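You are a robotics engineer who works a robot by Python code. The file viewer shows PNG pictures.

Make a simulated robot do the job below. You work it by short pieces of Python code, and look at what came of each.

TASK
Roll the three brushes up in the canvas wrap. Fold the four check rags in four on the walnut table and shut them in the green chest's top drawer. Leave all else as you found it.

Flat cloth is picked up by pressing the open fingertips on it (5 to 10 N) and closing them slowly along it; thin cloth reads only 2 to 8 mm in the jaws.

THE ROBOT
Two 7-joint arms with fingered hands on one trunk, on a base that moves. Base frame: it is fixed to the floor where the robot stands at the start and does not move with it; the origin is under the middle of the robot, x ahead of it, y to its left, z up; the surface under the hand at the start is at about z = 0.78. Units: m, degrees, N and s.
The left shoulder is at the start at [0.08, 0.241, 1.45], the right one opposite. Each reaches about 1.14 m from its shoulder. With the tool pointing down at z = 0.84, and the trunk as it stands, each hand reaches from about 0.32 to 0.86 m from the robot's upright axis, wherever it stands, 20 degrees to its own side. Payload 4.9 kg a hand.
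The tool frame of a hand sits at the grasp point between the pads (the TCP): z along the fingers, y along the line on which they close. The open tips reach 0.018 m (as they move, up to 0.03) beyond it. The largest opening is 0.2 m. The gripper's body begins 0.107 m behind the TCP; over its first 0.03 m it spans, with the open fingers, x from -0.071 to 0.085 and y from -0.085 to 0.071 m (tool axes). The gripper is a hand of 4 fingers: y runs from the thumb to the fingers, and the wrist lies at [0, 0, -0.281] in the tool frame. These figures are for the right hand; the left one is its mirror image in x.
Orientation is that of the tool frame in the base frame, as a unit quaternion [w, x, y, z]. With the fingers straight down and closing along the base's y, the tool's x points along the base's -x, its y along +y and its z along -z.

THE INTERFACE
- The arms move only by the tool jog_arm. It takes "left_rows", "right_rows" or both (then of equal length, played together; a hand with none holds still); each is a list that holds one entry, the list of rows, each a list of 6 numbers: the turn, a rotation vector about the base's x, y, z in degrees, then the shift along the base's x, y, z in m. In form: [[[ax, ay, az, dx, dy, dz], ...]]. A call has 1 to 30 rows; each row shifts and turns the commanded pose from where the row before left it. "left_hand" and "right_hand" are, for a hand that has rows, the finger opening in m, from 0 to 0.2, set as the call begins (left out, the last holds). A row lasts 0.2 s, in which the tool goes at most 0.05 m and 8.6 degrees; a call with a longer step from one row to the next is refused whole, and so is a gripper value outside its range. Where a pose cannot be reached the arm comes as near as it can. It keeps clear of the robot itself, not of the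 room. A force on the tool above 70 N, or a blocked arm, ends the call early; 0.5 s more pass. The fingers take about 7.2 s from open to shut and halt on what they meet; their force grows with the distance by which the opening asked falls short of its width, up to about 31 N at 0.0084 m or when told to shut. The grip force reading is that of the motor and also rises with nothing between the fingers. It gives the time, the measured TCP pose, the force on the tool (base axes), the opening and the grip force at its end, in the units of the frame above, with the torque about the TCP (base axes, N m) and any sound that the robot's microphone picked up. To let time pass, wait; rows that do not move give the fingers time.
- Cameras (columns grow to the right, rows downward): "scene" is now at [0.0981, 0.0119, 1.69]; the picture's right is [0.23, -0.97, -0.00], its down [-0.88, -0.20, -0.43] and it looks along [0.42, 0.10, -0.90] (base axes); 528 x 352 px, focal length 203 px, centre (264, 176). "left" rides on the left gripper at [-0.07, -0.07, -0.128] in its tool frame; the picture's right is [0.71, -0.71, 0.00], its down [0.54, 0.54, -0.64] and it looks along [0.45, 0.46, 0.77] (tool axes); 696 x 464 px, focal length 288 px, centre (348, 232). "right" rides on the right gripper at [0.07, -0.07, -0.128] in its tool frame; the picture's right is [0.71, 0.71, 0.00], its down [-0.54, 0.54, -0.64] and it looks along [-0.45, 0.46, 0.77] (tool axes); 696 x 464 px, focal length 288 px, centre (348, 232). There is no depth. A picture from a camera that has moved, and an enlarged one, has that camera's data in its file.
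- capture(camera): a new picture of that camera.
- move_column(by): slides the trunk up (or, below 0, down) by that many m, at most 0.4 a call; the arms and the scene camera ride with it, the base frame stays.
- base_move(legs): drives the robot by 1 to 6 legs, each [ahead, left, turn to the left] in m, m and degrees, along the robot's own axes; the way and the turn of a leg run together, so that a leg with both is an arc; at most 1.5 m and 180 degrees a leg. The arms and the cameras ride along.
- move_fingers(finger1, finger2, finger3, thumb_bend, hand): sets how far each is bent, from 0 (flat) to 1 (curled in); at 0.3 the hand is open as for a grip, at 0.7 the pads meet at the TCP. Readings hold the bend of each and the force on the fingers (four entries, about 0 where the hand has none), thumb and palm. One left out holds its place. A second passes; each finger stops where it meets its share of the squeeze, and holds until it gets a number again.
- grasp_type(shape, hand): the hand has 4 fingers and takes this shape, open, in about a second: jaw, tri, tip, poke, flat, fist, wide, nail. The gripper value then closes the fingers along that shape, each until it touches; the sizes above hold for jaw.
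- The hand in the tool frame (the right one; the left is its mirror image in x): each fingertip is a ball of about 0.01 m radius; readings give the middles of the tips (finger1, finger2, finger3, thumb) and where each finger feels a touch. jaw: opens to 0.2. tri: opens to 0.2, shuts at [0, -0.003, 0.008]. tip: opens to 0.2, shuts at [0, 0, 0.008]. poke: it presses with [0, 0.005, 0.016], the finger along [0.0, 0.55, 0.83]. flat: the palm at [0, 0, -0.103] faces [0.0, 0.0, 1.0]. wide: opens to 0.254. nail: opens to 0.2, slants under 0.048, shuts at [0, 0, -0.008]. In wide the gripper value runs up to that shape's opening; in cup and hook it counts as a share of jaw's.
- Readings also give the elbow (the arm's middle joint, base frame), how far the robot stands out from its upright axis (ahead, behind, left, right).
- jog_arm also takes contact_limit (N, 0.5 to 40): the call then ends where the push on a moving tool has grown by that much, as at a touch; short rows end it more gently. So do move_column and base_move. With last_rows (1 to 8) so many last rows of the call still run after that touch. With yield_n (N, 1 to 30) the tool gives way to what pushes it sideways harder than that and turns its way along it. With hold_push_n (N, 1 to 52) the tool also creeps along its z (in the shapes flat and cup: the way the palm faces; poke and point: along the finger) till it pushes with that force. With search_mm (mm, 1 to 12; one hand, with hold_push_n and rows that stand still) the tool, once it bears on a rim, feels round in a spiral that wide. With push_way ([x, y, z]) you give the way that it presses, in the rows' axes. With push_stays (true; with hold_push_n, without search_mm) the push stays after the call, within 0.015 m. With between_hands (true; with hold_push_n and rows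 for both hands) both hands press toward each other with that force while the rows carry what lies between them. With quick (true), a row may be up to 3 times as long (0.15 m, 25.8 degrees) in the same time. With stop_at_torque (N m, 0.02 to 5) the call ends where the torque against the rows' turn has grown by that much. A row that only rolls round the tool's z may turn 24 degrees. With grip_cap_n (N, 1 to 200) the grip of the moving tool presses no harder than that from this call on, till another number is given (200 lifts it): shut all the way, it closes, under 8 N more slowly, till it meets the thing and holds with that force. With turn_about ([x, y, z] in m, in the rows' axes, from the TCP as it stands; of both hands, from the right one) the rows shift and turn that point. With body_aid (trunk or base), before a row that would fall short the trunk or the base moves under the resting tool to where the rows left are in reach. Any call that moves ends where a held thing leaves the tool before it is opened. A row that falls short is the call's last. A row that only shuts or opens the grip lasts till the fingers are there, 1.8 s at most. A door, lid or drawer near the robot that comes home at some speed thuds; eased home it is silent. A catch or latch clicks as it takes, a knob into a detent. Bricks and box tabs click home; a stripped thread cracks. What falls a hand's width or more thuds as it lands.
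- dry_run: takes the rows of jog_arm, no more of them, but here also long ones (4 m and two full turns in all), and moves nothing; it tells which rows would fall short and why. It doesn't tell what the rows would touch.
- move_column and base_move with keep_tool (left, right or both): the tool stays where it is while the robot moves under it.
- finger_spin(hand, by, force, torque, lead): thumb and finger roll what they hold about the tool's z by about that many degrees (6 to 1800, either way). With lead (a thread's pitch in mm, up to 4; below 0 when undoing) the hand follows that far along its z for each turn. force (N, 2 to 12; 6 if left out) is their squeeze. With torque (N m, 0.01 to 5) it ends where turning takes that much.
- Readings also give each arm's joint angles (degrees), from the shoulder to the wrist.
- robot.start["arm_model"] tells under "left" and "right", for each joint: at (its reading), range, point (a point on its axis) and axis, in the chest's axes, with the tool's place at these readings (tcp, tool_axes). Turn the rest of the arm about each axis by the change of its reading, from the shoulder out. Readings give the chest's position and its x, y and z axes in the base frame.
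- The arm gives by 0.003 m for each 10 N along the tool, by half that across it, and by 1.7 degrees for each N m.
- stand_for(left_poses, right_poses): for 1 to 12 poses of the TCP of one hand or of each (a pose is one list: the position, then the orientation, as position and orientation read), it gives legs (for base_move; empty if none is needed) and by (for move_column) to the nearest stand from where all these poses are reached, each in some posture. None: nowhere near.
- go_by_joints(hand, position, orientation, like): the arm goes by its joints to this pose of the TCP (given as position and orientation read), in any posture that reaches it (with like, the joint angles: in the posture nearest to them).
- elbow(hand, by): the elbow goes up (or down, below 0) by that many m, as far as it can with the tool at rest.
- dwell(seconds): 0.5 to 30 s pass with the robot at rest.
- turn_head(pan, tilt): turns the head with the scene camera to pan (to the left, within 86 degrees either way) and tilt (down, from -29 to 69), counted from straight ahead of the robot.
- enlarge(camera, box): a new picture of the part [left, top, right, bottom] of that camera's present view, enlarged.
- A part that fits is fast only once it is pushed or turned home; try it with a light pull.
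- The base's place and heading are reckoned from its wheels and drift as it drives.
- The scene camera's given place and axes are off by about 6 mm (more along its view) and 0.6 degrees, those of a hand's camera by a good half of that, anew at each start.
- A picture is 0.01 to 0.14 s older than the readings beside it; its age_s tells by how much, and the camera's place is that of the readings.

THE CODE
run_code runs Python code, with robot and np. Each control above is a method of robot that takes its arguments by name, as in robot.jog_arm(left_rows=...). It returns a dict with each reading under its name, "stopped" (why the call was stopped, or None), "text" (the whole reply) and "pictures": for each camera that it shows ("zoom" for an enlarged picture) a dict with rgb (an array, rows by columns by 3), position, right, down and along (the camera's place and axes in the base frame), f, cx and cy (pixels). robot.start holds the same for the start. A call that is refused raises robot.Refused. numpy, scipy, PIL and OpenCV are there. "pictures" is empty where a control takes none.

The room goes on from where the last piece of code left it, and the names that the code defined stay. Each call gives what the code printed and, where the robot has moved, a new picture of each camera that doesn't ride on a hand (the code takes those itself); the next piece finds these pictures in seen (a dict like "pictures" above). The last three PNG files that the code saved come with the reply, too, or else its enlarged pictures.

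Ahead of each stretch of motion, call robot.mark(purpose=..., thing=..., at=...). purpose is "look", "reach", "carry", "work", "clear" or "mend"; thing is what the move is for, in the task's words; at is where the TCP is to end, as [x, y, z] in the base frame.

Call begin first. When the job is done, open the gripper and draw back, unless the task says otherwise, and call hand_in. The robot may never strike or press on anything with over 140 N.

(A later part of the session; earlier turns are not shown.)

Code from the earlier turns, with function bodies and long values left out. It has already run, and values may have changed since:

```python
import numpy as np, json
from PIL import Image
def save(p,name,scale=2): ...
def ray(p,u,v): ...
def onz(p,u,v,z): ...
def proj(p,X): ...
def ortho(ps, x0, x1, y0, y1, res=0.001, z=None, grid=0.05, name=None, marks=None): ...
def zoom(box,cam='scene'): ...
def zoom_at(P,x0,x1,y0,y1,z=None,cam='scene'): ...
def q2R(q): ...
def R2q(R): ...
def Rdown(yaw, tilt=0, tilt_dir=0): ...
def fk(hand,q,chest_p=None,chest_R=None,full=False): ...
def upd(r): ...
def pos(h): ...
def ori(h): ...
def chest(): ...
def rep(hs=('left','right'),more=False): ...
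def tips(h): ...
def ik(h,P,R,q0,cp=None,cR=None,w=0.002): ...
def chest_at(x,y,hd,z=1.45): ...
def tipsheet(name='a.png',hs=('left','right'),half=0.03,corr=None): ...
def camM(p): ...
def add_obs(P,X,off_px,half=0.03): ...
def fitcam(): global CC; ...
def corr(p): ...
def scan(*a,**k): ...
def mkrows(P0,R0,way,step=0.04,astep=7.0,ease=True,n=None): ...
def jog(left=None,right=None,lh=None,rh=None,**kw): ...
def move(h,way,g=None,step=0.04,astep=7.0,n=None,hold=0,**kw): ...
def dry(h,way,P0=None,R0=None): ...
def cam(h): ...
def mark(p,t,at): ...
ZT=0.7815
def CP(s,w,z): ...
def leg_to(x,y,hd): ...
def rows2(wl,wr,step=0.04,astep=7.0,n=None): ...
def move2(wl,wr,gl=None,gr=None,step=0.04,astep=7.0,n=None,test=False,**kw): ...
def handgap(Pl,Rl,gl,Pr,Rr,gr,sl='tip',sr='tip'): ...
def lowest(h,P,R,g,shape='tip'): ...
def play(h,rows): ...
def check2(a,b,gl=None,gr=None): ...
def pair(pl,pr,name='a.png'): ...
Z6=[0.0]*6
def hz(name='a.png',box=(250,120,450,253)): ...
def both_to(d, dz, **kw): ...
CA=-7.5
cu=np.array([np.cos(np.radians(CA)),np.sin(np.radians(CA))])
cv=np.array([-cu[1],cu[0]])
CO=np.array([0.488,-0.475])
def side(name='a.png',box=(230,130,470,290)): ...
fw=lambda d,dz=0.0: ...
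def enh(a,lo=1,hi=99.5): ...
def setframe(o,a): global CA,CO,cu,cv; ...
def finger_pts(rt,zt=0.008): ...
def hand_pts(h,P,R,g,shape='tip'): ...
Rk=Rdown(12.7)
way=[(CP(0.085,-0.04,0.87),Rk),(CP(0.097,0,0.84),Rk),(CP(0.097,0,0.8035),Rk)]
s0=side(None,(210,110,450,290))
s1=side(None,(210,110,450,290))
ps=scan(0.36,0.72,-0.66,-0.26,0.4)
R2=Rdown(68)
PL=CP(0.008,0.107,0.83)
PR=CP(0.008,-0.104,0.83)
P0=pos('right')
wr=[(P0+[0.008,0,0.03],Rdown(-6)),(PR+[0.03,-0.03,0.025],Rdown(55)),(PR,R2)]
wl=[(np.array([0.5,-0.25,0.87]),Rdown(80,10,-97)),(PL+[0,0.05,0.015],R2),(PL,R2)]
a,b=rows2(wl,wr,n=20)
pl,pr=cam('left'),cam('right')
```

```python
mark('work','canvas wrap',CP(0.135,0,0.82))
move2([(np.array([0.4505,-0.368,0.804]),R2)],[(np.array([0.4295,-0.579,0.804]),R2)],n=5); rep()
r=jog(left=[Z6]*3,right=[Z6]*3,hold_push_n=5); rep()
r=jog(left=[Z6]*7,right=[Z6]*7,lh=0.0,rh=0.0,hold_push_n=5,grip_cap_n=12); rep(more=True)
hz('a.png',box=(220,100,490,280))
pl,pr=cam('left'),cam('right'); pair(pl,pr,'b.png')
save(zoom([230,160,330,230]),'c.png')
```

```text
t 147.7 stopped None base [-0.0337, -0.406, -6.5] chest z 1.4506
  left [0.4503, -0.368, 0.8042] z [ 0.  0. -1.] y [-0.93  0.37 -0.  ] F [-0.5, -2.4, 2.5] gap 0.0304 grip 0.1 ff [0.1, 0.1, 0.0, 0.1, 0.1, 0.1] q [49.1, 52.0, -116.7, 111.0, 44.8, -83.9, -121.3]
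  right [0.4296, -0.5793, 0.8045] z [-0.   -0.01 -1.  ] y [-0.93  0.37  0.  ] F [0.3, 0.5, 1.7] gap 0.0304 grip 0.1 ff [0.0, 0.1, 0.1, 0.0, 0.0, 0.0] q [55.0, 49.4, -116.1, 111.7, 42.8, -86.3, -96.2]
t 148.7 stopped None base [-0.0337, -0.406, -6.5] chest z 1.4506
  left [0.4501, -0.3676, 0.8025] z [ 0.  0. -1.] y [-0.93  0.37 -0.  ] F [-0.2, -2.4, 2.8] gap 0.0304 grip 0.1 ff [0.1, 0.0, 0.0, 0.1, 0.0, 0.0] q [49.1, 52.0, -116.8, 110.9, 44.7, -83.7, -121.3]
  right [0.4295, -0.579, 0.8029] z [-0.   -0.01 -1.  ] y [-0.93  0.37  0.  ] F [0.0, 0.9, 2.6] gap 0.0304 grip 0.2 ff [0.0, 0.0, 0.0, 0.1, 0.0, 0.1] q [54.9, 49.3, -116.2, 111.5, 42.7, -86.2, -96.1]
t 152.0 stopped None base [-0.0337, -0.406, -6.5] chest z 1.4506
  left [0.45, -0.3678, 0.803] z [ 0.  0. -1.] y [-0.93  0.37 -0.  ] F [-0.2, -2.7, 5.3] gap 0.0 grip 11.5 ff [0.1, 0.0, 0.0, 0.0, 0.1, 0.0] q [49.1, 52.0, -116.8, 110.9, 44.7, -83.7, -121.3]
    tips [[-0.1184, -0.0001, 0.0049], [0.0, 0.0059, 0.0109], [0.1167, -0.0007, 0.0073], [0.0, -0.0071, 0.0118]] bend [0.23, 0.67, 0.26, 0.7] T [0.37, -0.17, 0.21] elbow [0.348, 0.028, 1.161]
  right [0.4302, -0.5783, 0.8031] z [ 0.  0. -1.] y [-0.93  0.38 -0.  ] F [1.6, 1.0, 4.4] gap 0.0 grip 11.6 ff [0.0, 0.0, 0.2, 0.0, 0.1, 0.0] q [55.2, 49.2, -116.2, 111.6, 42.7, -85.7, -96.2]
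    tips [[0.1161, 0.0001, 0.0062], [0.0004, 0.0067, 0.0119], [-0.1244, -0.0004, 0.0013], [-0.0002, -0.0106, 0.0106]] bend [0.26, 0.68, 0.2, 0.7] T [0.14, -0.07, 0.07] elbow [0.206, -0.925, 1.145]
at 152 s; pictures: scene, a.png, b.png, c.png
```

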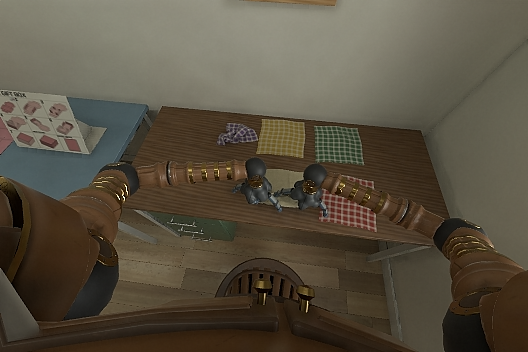

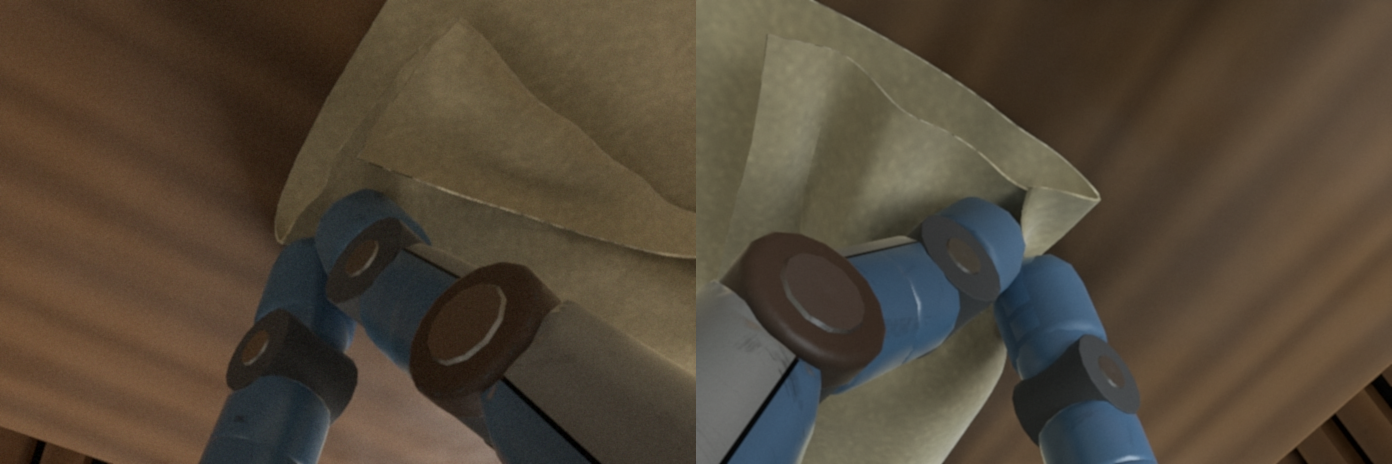

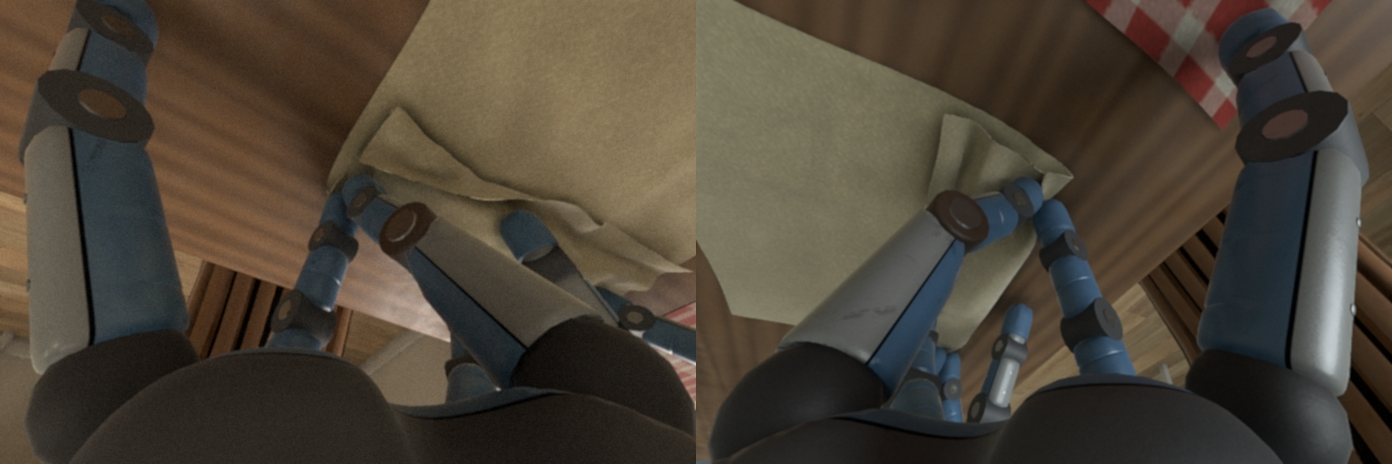

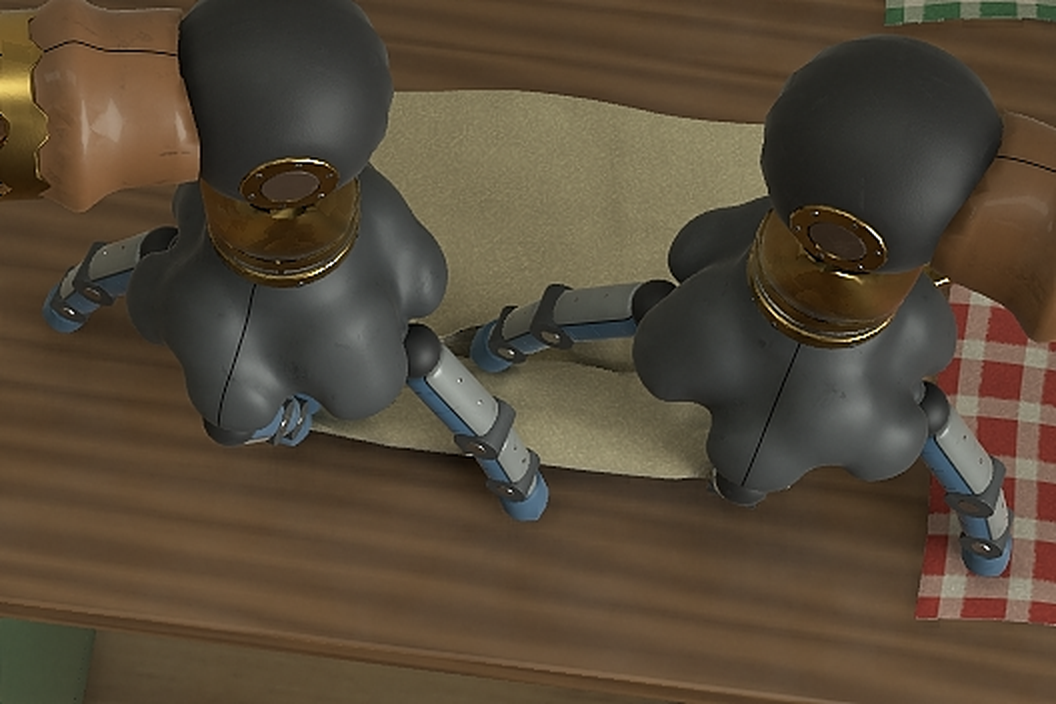

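```python
G0l,G0r=pos('left'),pos('right')
def arc(pts,tilts=None,**kw):
    tilts=tilts or [0]*len(pts)
    wl=[(np.array([*(G0l[:2]+cu*d),z]),Rdown(68,-t,CA)) for (d,z),t in zip(pts,tilts)]
    wr=[(np.array([*(G0r[:2]+cu*d),z]),Rdown(68,-t,CA)) for (d,z),t in zip(pts,tilts)]
    return move2(wl,wr,**kw)
arc([(0.004,0.812),(0.018,0.825),(0.04,0.837)],step=0.008); rep()
pl,pr=cam('left'),cam('right'); pair(pl,pr,'b.png')
hz('a.png',box=(220,100,490,280))
save(zoom([230,160,330,230]),'c.png')
```

```text
t 154.3 stopped None base [-0.0337, -0.406, -6.5] chest z 1.4506
  left [0.4902, -0.3721, 0.8359] z [ 0.  0. -1.] y [-0.93  0.37  0.  ] F [-2.2, -2.4, -0.7] gap 0.0 grip 2.8 ff [0.0, 0.0, 0.0, 0.0, 0.0, 0.0] q [46.4, 54.6, -111.0, 109.4, 49.5, -85.2, -124.0]
  right [0.4698, -0.5828, 0.8347] z [-0.   -0.01 -1.  ] y [-0.93  0.37 -0.  ] F [-2.7, -1.1, -1.4] gap 0.0 grip 12.0 ff [0.0, 0.0, 0.0, 0.0, 0.0, 0.0] q [51.2, 51.4, -109.7, 109.8, 47.2, -88.1, -98.4]
at 154 s; pictures: scene, b.png, a.png, c.png
```

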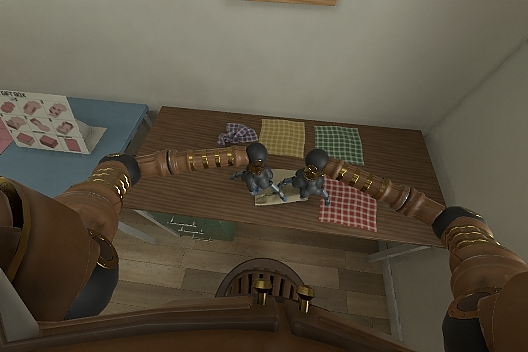

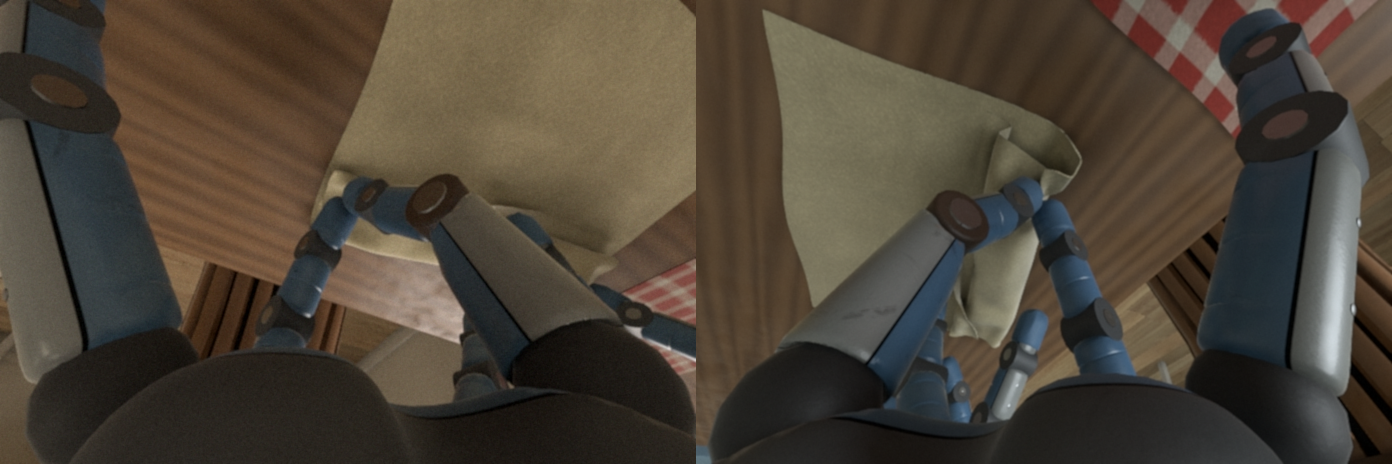

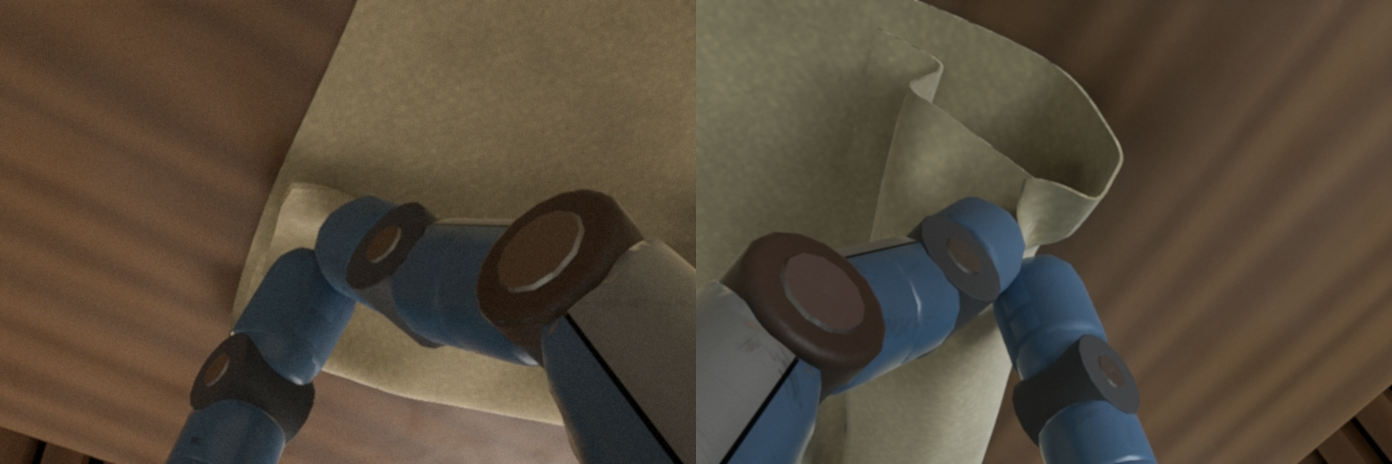

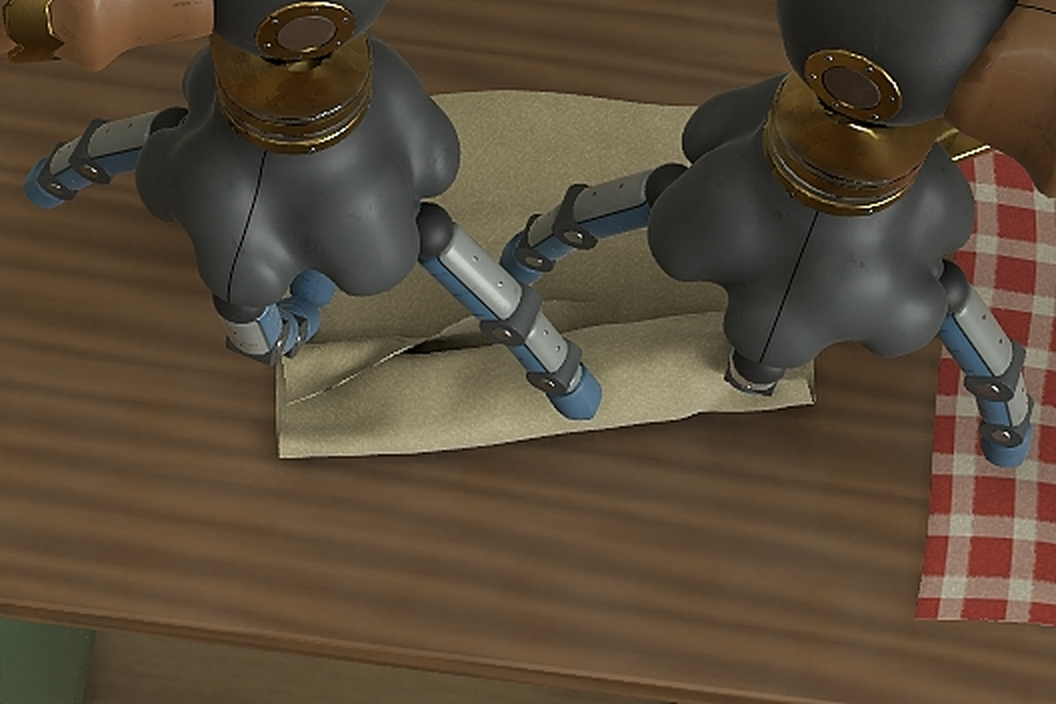

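```python
o1=ortho(pl,0.39,0.54,-0.47,-0.3,res=0.0003,z=ZT+0.010,name='b.png',grid=0.02)
mark('mend','canvas wrap',[0.452,-0.368,0.803])
Rl=Rdown(72,5,CA)
a=mkrows(pos('left'),ori('left'),[(np.array([0.452,-0.367,0.822]),Rl)],n=8)
print(check2(a,[],0.04,None))
jog(left=a,lh=0.04,grip_cap_n=200); rep()
pl=cam('left'); save(pl,'a.png',1.3)
o1=ortho(pl,0.39,0.54,-0.47,-0.3,res=0.0003,z=ZT+0.010,name='c.png',marks=tips('left')[[1,3]].tolist(),grid=0.02)
```

```text
[0.038 0.042 0.044 0.046 0.048 0.05  0.053 0.054]
t 156.2 stopped None base [-0.0337, -0.406, -6.5] chest z 1.4506
  left [0.4524, -0.3663, 0.8221] z [ 0.09 -0.01 -1.  ] y [-0.95  0.31 -0.08] F [-0.1, -0.6, 0.7] gap 0.0409 grip 0.1 ff [0.2, 0.0, 0.0, 0.0, 0.0, 0.0] q [50.8, 52.6, -118.1, 115.6, 39.6, -84.8, -115.0]
  right [0.4698, -0.5827, 0.8347] z [-0.   -0.01 -1.  ] y [-0.93  0.37 -0.  ] F [-2.7, -1.1, -1.3] gap 0.0 grip 12.1 ff [0.0, 0.0, 0.1, 0.1, 0.0, 0.0] q [51.2, 51.4, -109.7, 109.8, 47.2, -88.0, -98.4]
at 156 s; pictures: scene, b.png, a.png, c.png
```

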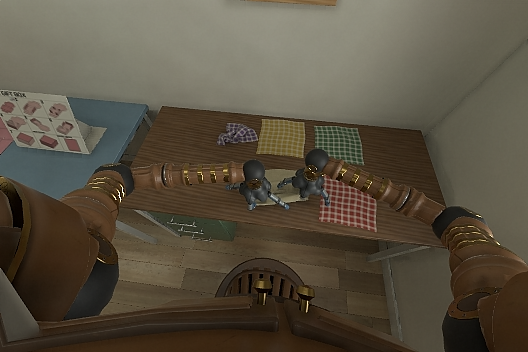

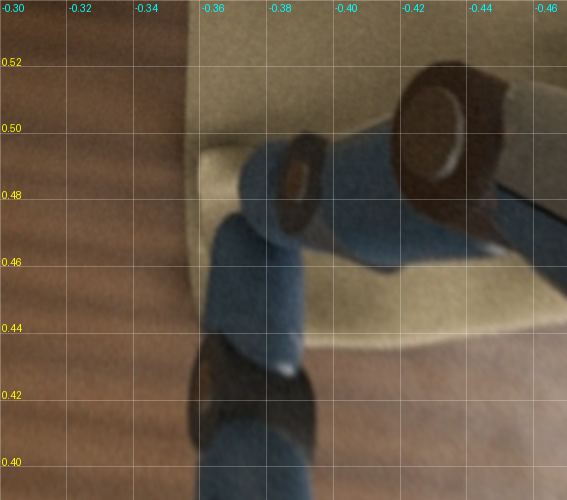

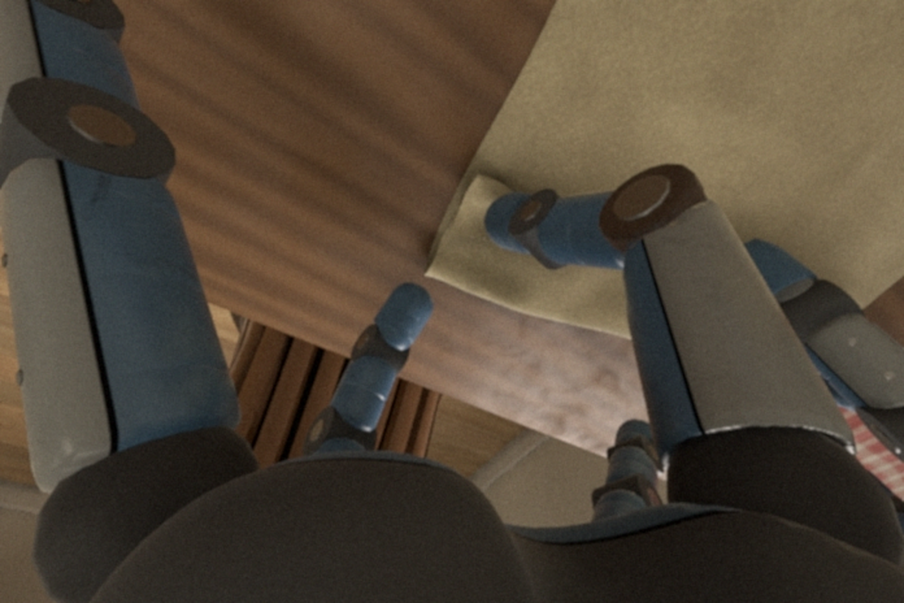

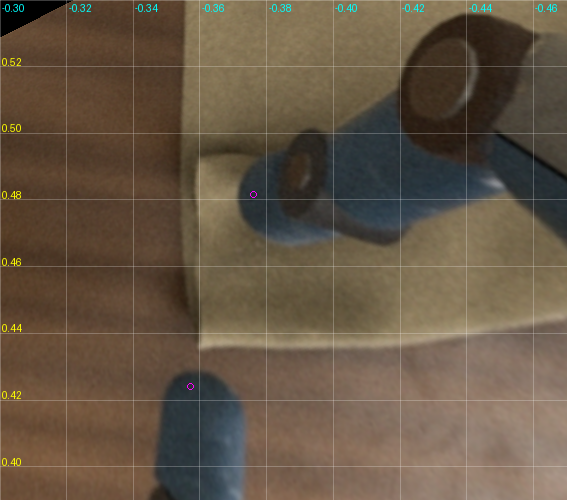

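```python
Rl=Rdown(74,5,0)
a=mkrows(pos('left'),ori('left'),[(np.array([0.4445,-0.381,0.812]),Rl),(np.array([0.4445,-0.381,0.803]),Rl)],n=6); print(check2(a,[],0.034,None))
jog(left=a,lh=0.034)
r=jog(left=[Z6]*5,hold_push_n=7); rep('left'); print(tips('left'))
r=jog(left=[[0,0,0,0.0015,0,0]]*5+[Z6]*3,lh=0.0,hold_push_n=7); rep('left',True)
hz('a.png',box=(220,100,490,280))
```

```text
[0.053 0.051 0.048 0.046 0.048 0.049]
t 159.2 stopped None base [-0.0337, -0.406, -6.5] chest z 1.4502
  left [0.4438, -0.3814, 0.8005] z [ 0.08 -0.   -1.  ] y [-0.96  0.28 -0.08] F [-2.3, 0.5, 8.7] gap 0.0341 grip 0.1 ff [0.1, 7.9, 0.0, 0.0, 0.1, 0.0] q [49.5, 49.8, -118.4, 113.0, 37.6, -84.5, -113.2]
[[ 0.4832717  -0.24396878  0.81343155]
 [ 0.41937299 -0.37423126  0.79006255]
 [ 0.40239051 -0.5215193   0.81049876]
 [ 0.47049979 -0.38828763  0.7944658 ]]
t 161.3 stopped None base [-0.0337, -0.406, -6.5] chest z 1.4501
  left [0.4522, -0.3819, 0.8025] z [ 0.09 -0.   -1.  ] y [-0.96  0.28 -0.08] F [-0.3, -1.5, 5.3] gap 0.0 grip 31.2 ff [0.0, 1.2, 0.1, 0.0, 0.0, 0.0] q [49.1, 50.1, -117.7, 112.5, 37.9, -84.3, -113.5]
    tips [[-0.1333, 0.0001, -0.0032], [0.0016, 0.0069, 0.0095], [0.1324, 0.0, -0.0044], [-0.0001, -0.0106, 0.0116]] bend [0.14, 0.69, 0.14, 0.7] T [0.03, -0.23, 0.19] elbow [0.34, 0.021, 1.148]
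at 161 s; pictures: scene, a.png
```

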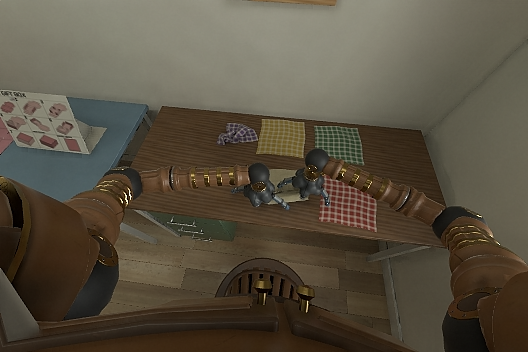

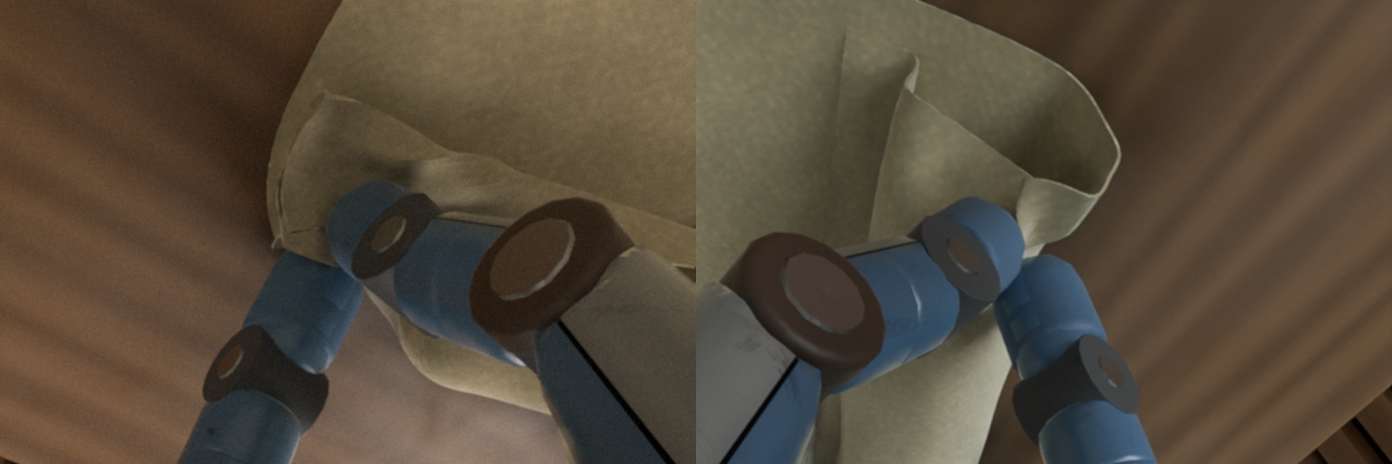

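```python
mark('work','canvas wrap',CP(0.135,0,0.82))
move('left',[(np.array([0.457,-0.381,0.813]),Rl),(np.array([0.472,-0.379,0.827]),Rdown(70)),(np.array([0.491,-0.378,0.836]),R2)],step=0.009); rep()
hz('a.png',box=(220,100,490,280))
G0l=np.array([0.451,-0.374,0]); 
arc([(0.06,0.841),(0.08,0.839)],tilts=[4,10],step=0.008); rep()
hz('b.png',box=(200,80,500,280))
save(zoom([230,150,330,220]),'c.png')
```

```text
t 163.4 stopped None base [-0.0337, -0.406, -6.5] chest z 1.4501
  left [0.4907, -0.3779, 0.834] z [-0. -0. -1.] y [-0.93  0.37  0.  ] F [-1.4, -2.1, 0.4] gap 0.0 grip 30.8 ff [0.0, 0.1, 0.1, 0.0, 0.0, 0.0] q [45.5, 54.1, -110.4, 108.7, 49.6, -85.5, -123.5]
  right [0.4699, -0.5829, 0.8347] z [-0.   -0.01 -1.  ] y [-0.93  0.37 -0.  ] F [-1.9, -1.3, -1.3] gap 0.0 grip 12.4 ff [0.0, 0.0, 0.1, 0.1, 0.1, 0.1] q [51.2, 51.4, -109.7, 109.9, 47.2, -88.1, -98.4]
t 165.8 stopped None base [-0.0337, -0.406, -6.5] chest z 1.4501
  left [0.5308, -0.3821, 0.8384] z [-0.17  0.01 -0.99] y [-0.91  0.38  0.16] F [0.4, -1.1, 0.4] gap 0.0 grip 30.9 ff [0.0, 0.1, 0.1, 0.0, 0.1, 0.0] q [38.9, 55.4, -102.3, 96.1, 62.7, -87.6, -133.2]
  right [0.5092, -0.5859, 0.8392] z [-0.18  0.02 -0.98] y [-0.91  0.37  0.17] F [-0.4, 0.4, -0.6] gap 0.0 grip 12.3 ff [0.1, 0.1, 0.0, 0.0, 0.0, 0.0] q [42.9, 52.6, -100.3, 96.7, 60.1, -91.3, -105.9]
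at 166 s; pictures: scene, a.png, b.png, c.png
```

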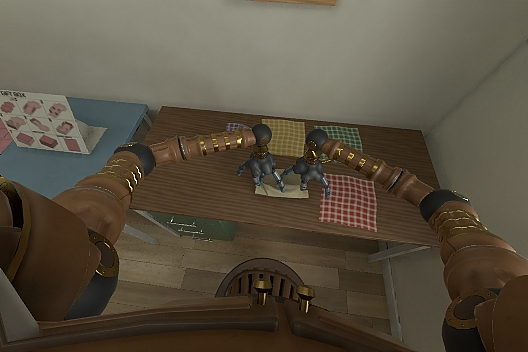

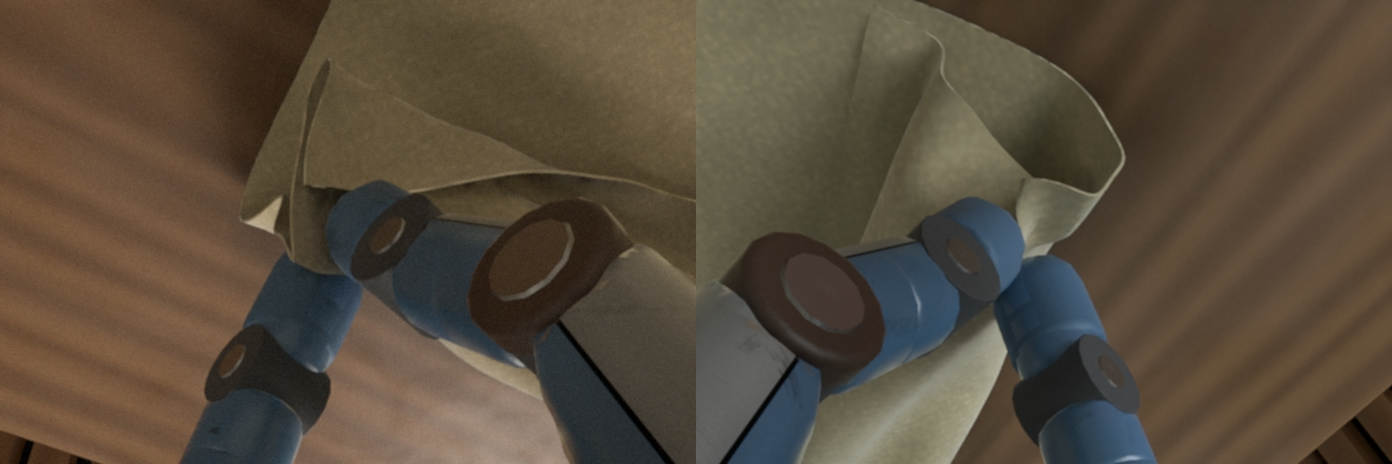

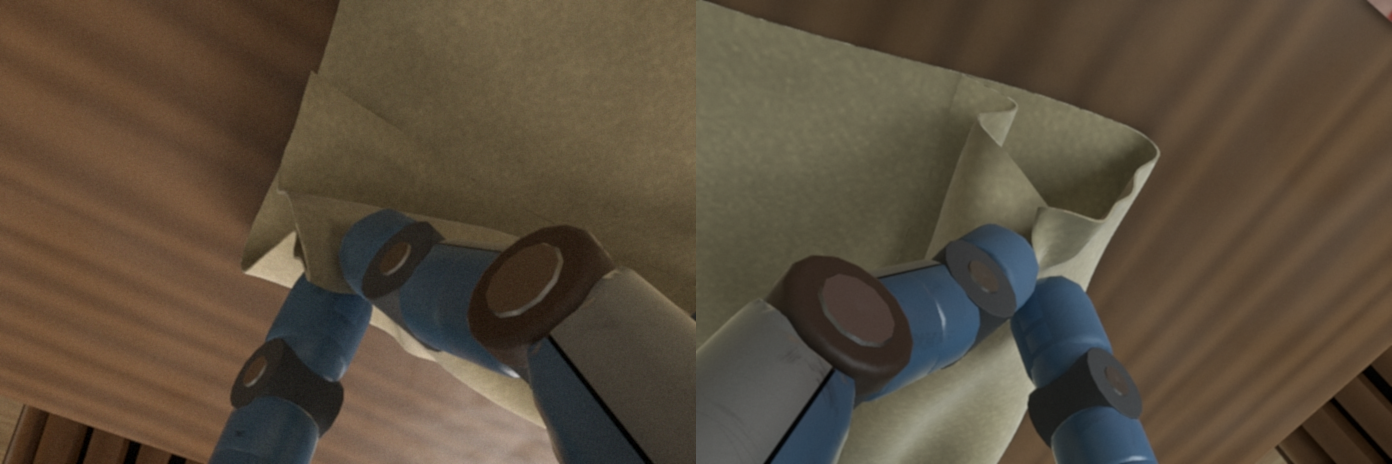

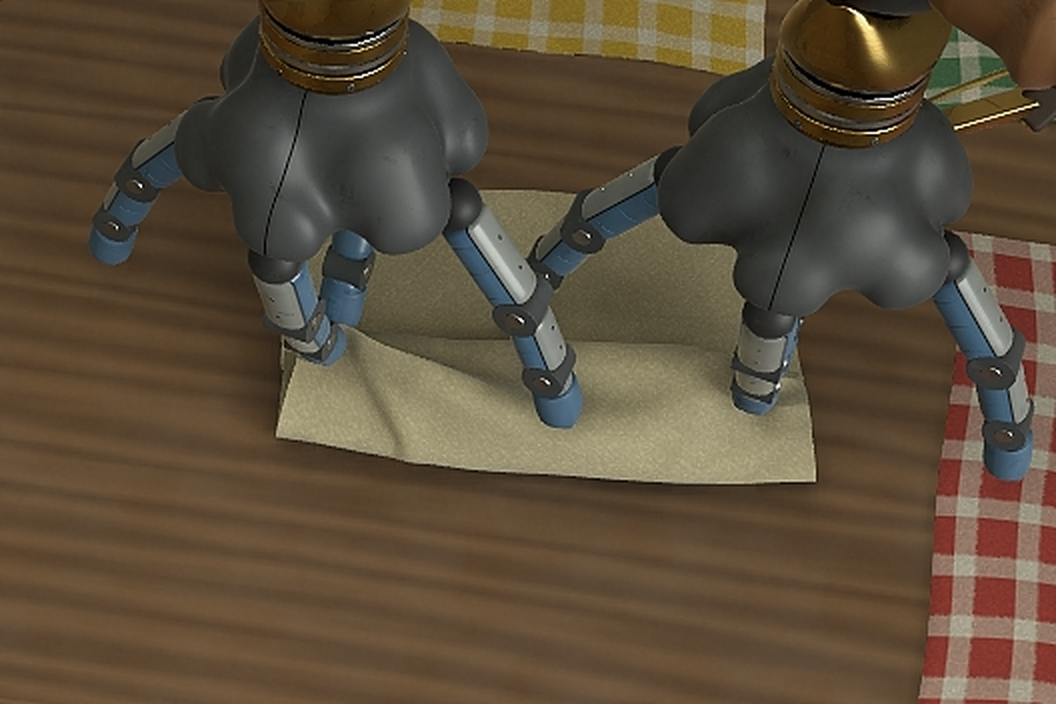

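```python
def where(name='c.png',x0=0.4,x1=0.72,z=ZT+0.01):
    global ps
    ps=scan(x0,x1,-0.66,-0.3,0.4); ortho(ps,x0,x1,-0.66,-0.3,res=0.0004,z=z,name=name,grid=0.02)
where('a.png')
arc([(0.10,0.831),(0.122,0.817)],tilts=[18,25],step=0.008); rep()
hz('b.png',box=(200,80,500,280))
where('c.png')
```

```text
t 168.2 stopped None base [-0.0337, -0.406, -6.5] chest z 1.4501
  left [0.5724, -0.3859, 0.8178] z [-0.41  0.04 -0.91] y [-0.84  0.37  0.4 ] F [-1.1, -0.3, 1.2] gap 0.0 grip 30.4 ff [0.0, 0.0, 0.0, 0.1, 0.0, 0.0] q [26.5, 55.8, -94.0, 70.8, 76.6, -92.2, -148.2]
  right [0.5517, -0.5907, 0.8168] z [-0.42  0.04 -0.91] y [-0.84  0.37  0.4 ] F [-1.7, -1.1, 0.2] gap 0.0 grip 12.3 ff [0.0, 0.1, 0.0, 0.0, 0.0, 0.0] q [29.1, 53.9, -91.6, 71.2, 73.0, -95.2, -118.9]
at 168 s; pictures: scene, a.png, b.png, c.png
```

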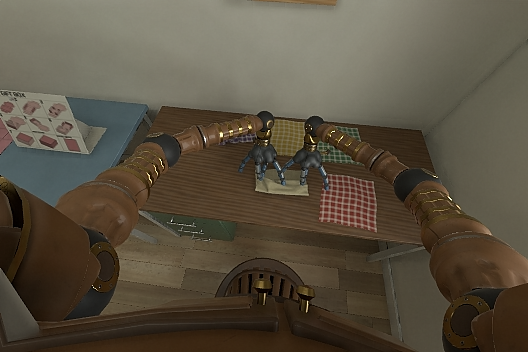

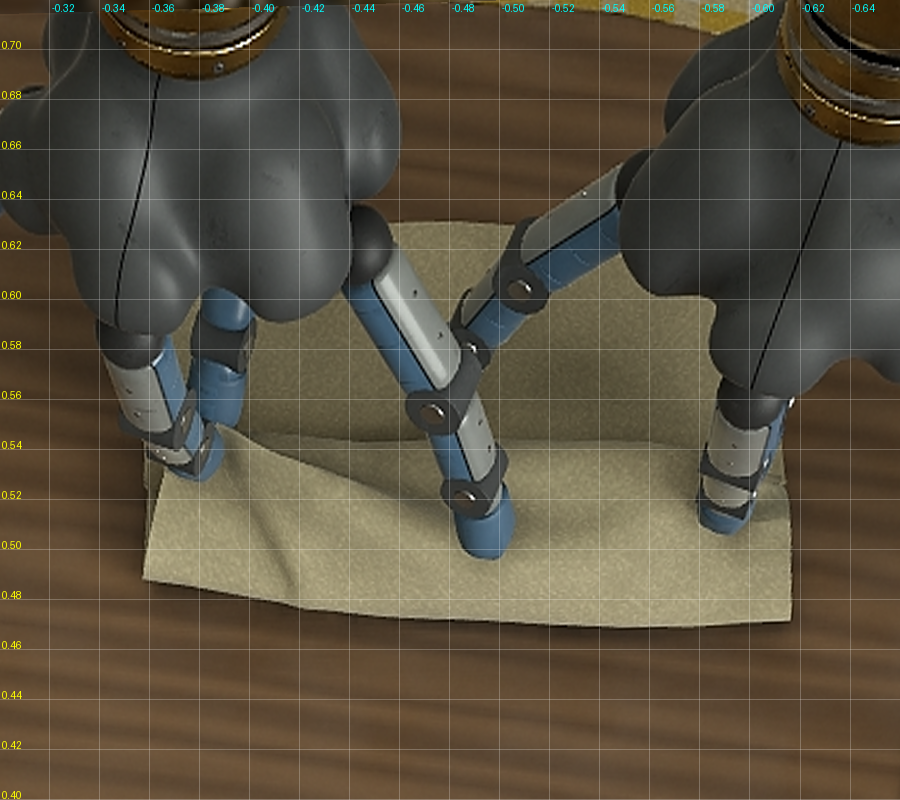

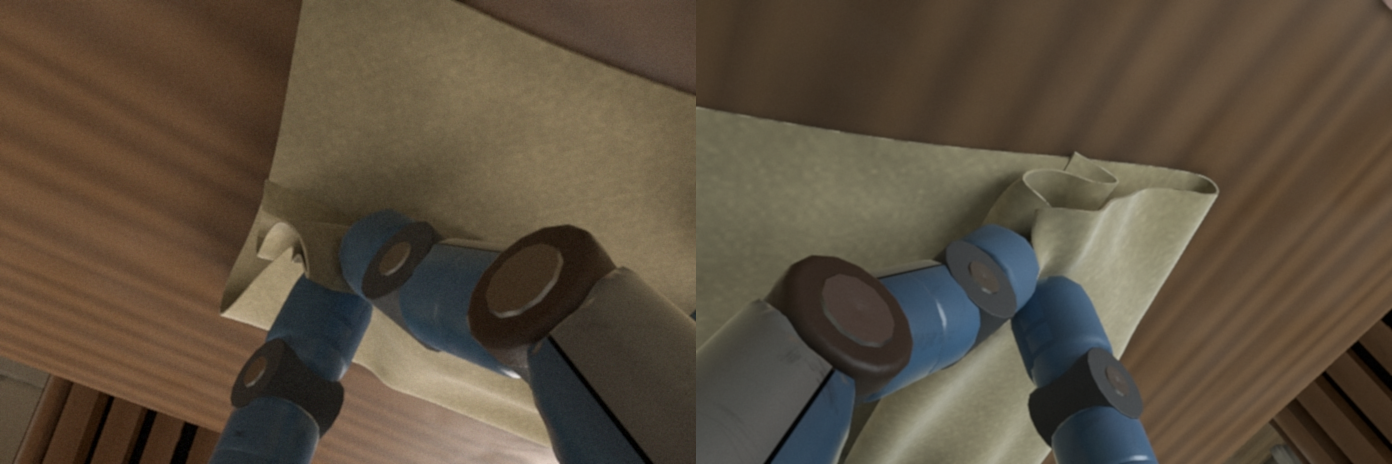

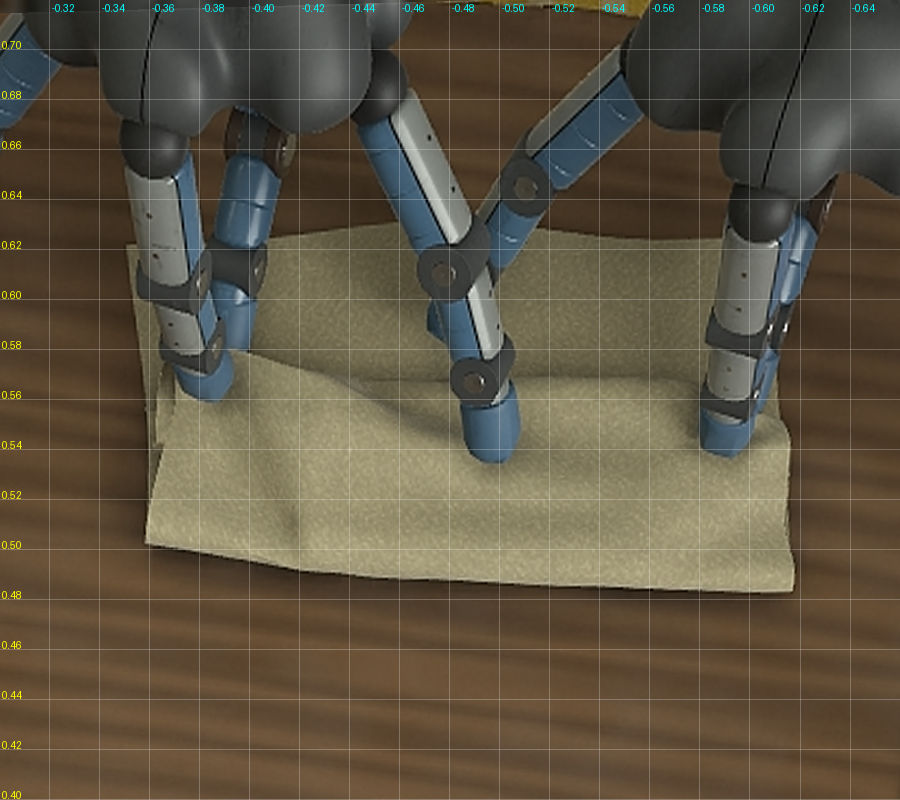

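```python
mark('mend','canvas wrap',CP(0.04,0,0.825))
arc([(0.10,0.833),(0.07,0.838),(0.045,0.832)],tilts=[16,4,-8],step=0.01); rep()
hz('b.png',box=(180,40,520,270))
pl,pr=cam('left'),cam('right'); pair(pl,pr,'a.png')
where('c.png')
```

```text
t 170.8 stopped None base [-0.0337, -0.406, -6.5] chest z 1.4501
  left [0.4957, -0.3782, 0.8312] z [ 0.13 -0.01 -0.99] y [-0.92  0.37 -0.13] F [0.6, -0.8, 1.0] gap 0.0 grip 30.6 ff [0.0, 0.0, 0.0, 0.0, 0.1, 0.0] q [47.2, 54.0, -114.3, 112.4, 40.0, -83.5, -119.4]
  right [0.4754, -0.5821, 0.8321] z [ 0.13 -0.01 -0.99] y [-0.92  0.37 -0.13] F [1.9, 1.1, 0.8] gap 0.0 grip 12.5 ff [0.1, 0.1, 0.1, 0.0, 0.1, 0.1] q [54.0, 51.2, -113.9, 113.6, 38.3, -84.6, -95.0]
at 171 s; pictures: scene, b.png, a.png, c.png
```

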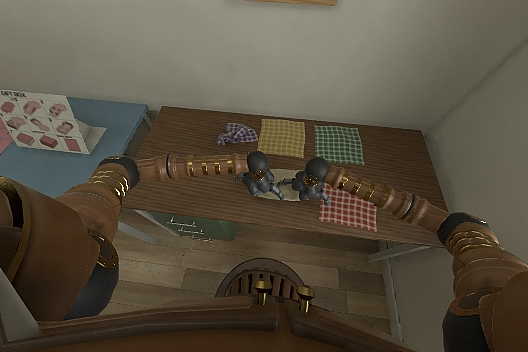

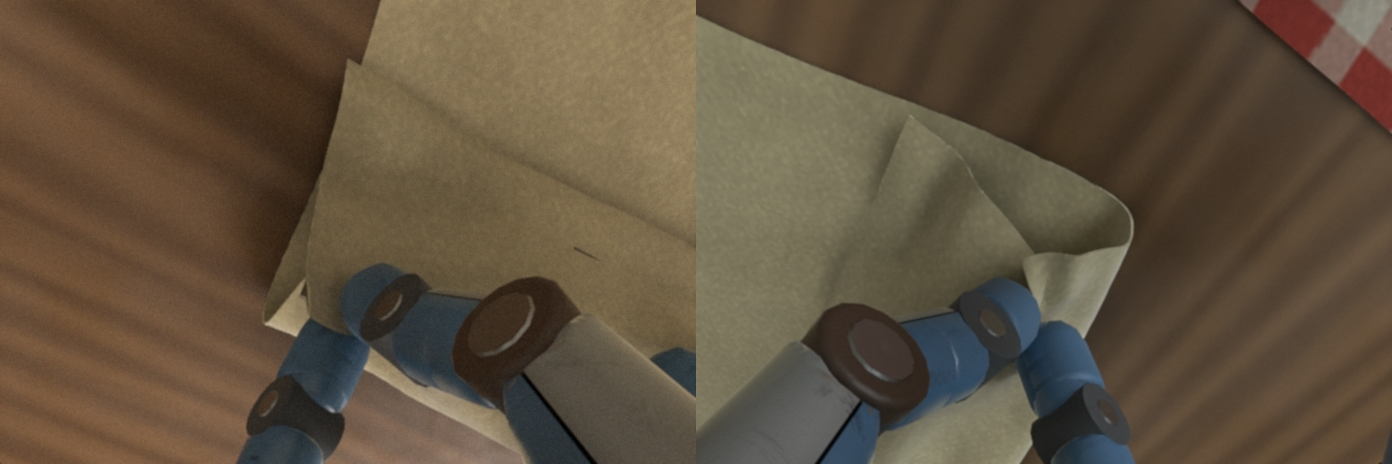

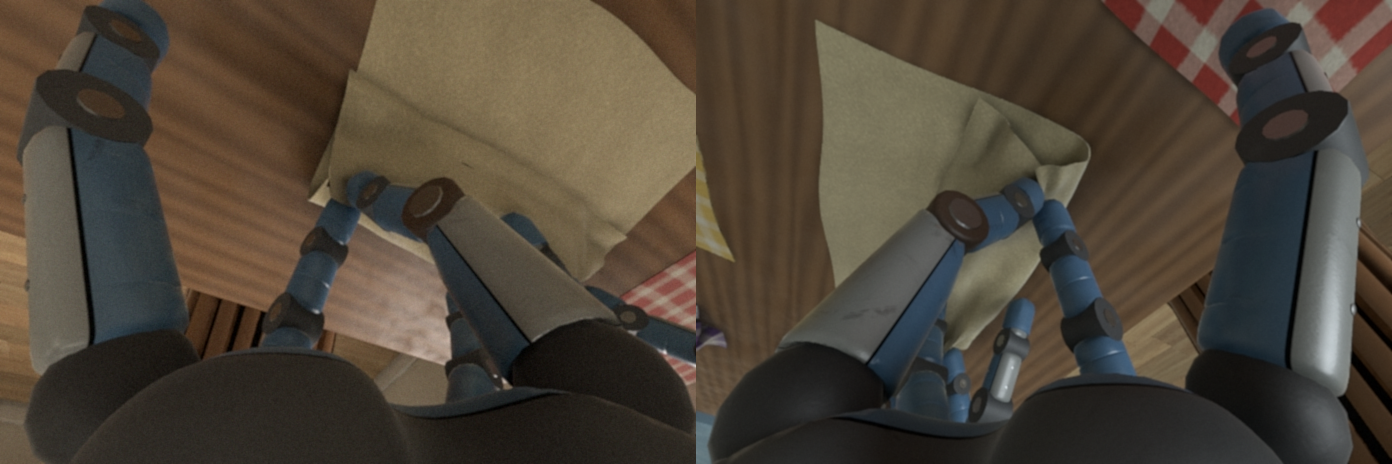

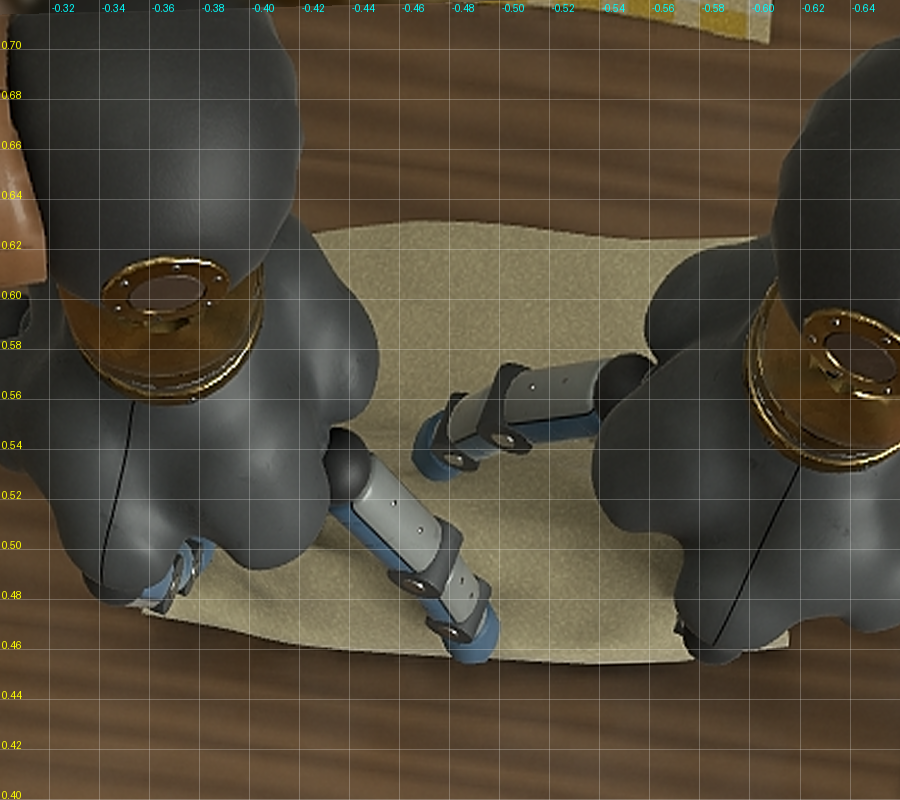

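```python
zl=zoom([300,20,696,284],'left')
o=ortho([pl,zl],0.44,0.66,-0.63,-0.33,res=0.0003,z=ZT+0.004,grid=0); 
_=ortho([dict(pl,rgb=enh(pl['rgb'],20)),dict(zl,rgb=enh(zl['rgb'],15))],0.44,0.66,-0.63,-0.33,res=0.0003,z=ZT+0.004,grid=0.02,name='a.png')
print(onz(pl,467,164,ZT+0.016))
```

```text
[ 0.5436786 -0.4412566  0.7975   ]
at 171 s; pictures: a.png
```

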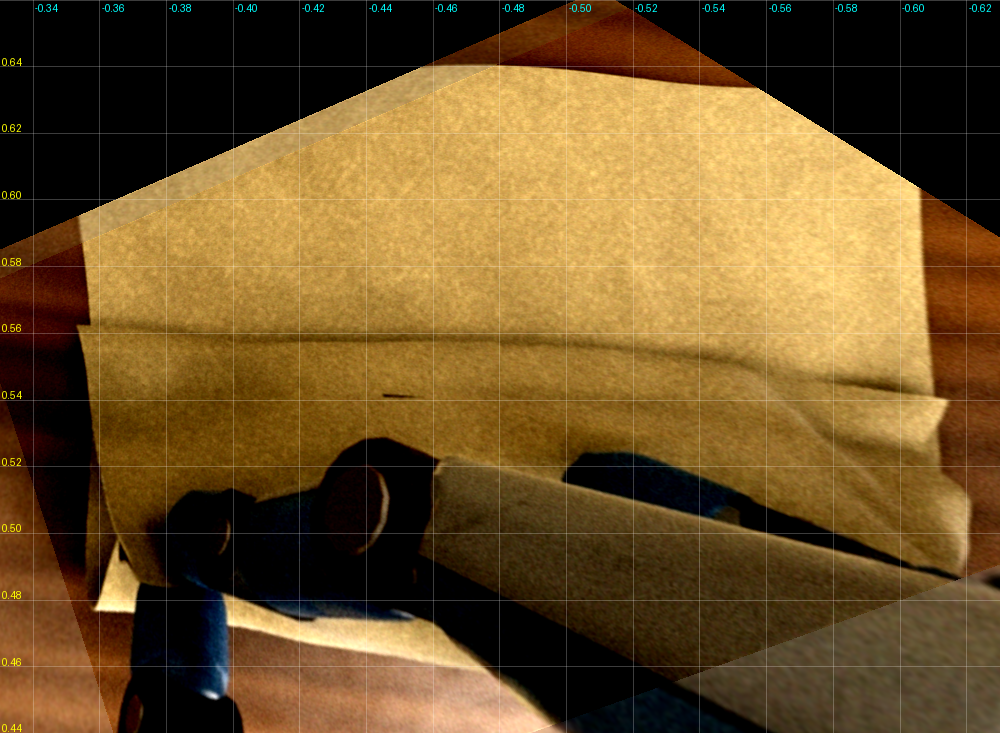

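```python
arc([(0.05,0.819)],tilts=[-10],step=0.005)
r=jog(left=[Z6]*4,right=[Z6]*4,lh=0.025,rh=0.025,grip_cap_n=200)
setframe([0.54,-0.478],-2.0)
P0l,P0r=pos('left'),pos('right')
Rob=Rdown(CA+135,35,CA-90); Pob=np.array([0.53,-0.235,0.875])
Rk=Rdown(CA)
wl=[(P0l+[0,0.003,0.03],ori('left')),(np.array([0.51,-0.27,0.875]),Rdown(90,10,-92)),(Pob,Rob)]
wr=[(P0r+[0,0,0.03],ori('right')),(np.array([0.52,-0.57,0.86]),Rdown(35)),(CP(0.022,0,0.84),Rk)]
a,b=rows2(wl,wr,step=0.03,n=16); print(check2(a,b,0.12,0.08))
jog(left=a,right=b,lh=0.12,rh=0.08); rep()
s0=side('a.png',(230,110,470,290))
pr=cam('right'); save(pr,'b.png',1.3)
_=ortho([dict(pr,rgb=enh(pr['rgb'],10))],0.44,0.66,-0.63,-0.33,res=0.0003,z=ZT+0.016,grid=0.02,name='c.png',marks=tips('right')[[1,3]].tolist())
```

```text
[0.031 0.033 0.044 0.054 0.065 0.078 0.094 0.103 0.101 0.096 0.094 0.093
 0.094 0.094 0.096 0.096]
t 178.2 stopped None base [-0.0337, -0.406, -6.5] chest z 1.4506
  left [0.5299, -0.2344, 0.8749] z [-0.02 -0.57 -0.82] y [-0.73 -0.55  0.41] F [0.7, -2.9, 0.1] gap 0.1193 grip 0.1 ff [0.0, 0.0, 0.0, 0.0, 0.0, 0.1] q [86.1, 45.1, -104.8, 106.3, 74.1, -74.5, -108.8]
  right [0.562, -0.4782, 0.8401] z [-0. -0. -1.] y [ 0.04  1.   -0.  ] F [-0.4, -0.4, 0.4] gap 0.0794 grip 0.0 ff [0.0, 0.0, 0.0, 0.1, 0.1, 0.1] q [27.8, 37.7, -80.6, 92.4, 37.3, -97.6, -38.0]
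at 178 s; pictures: scene, a.png, b.png, c.png
```

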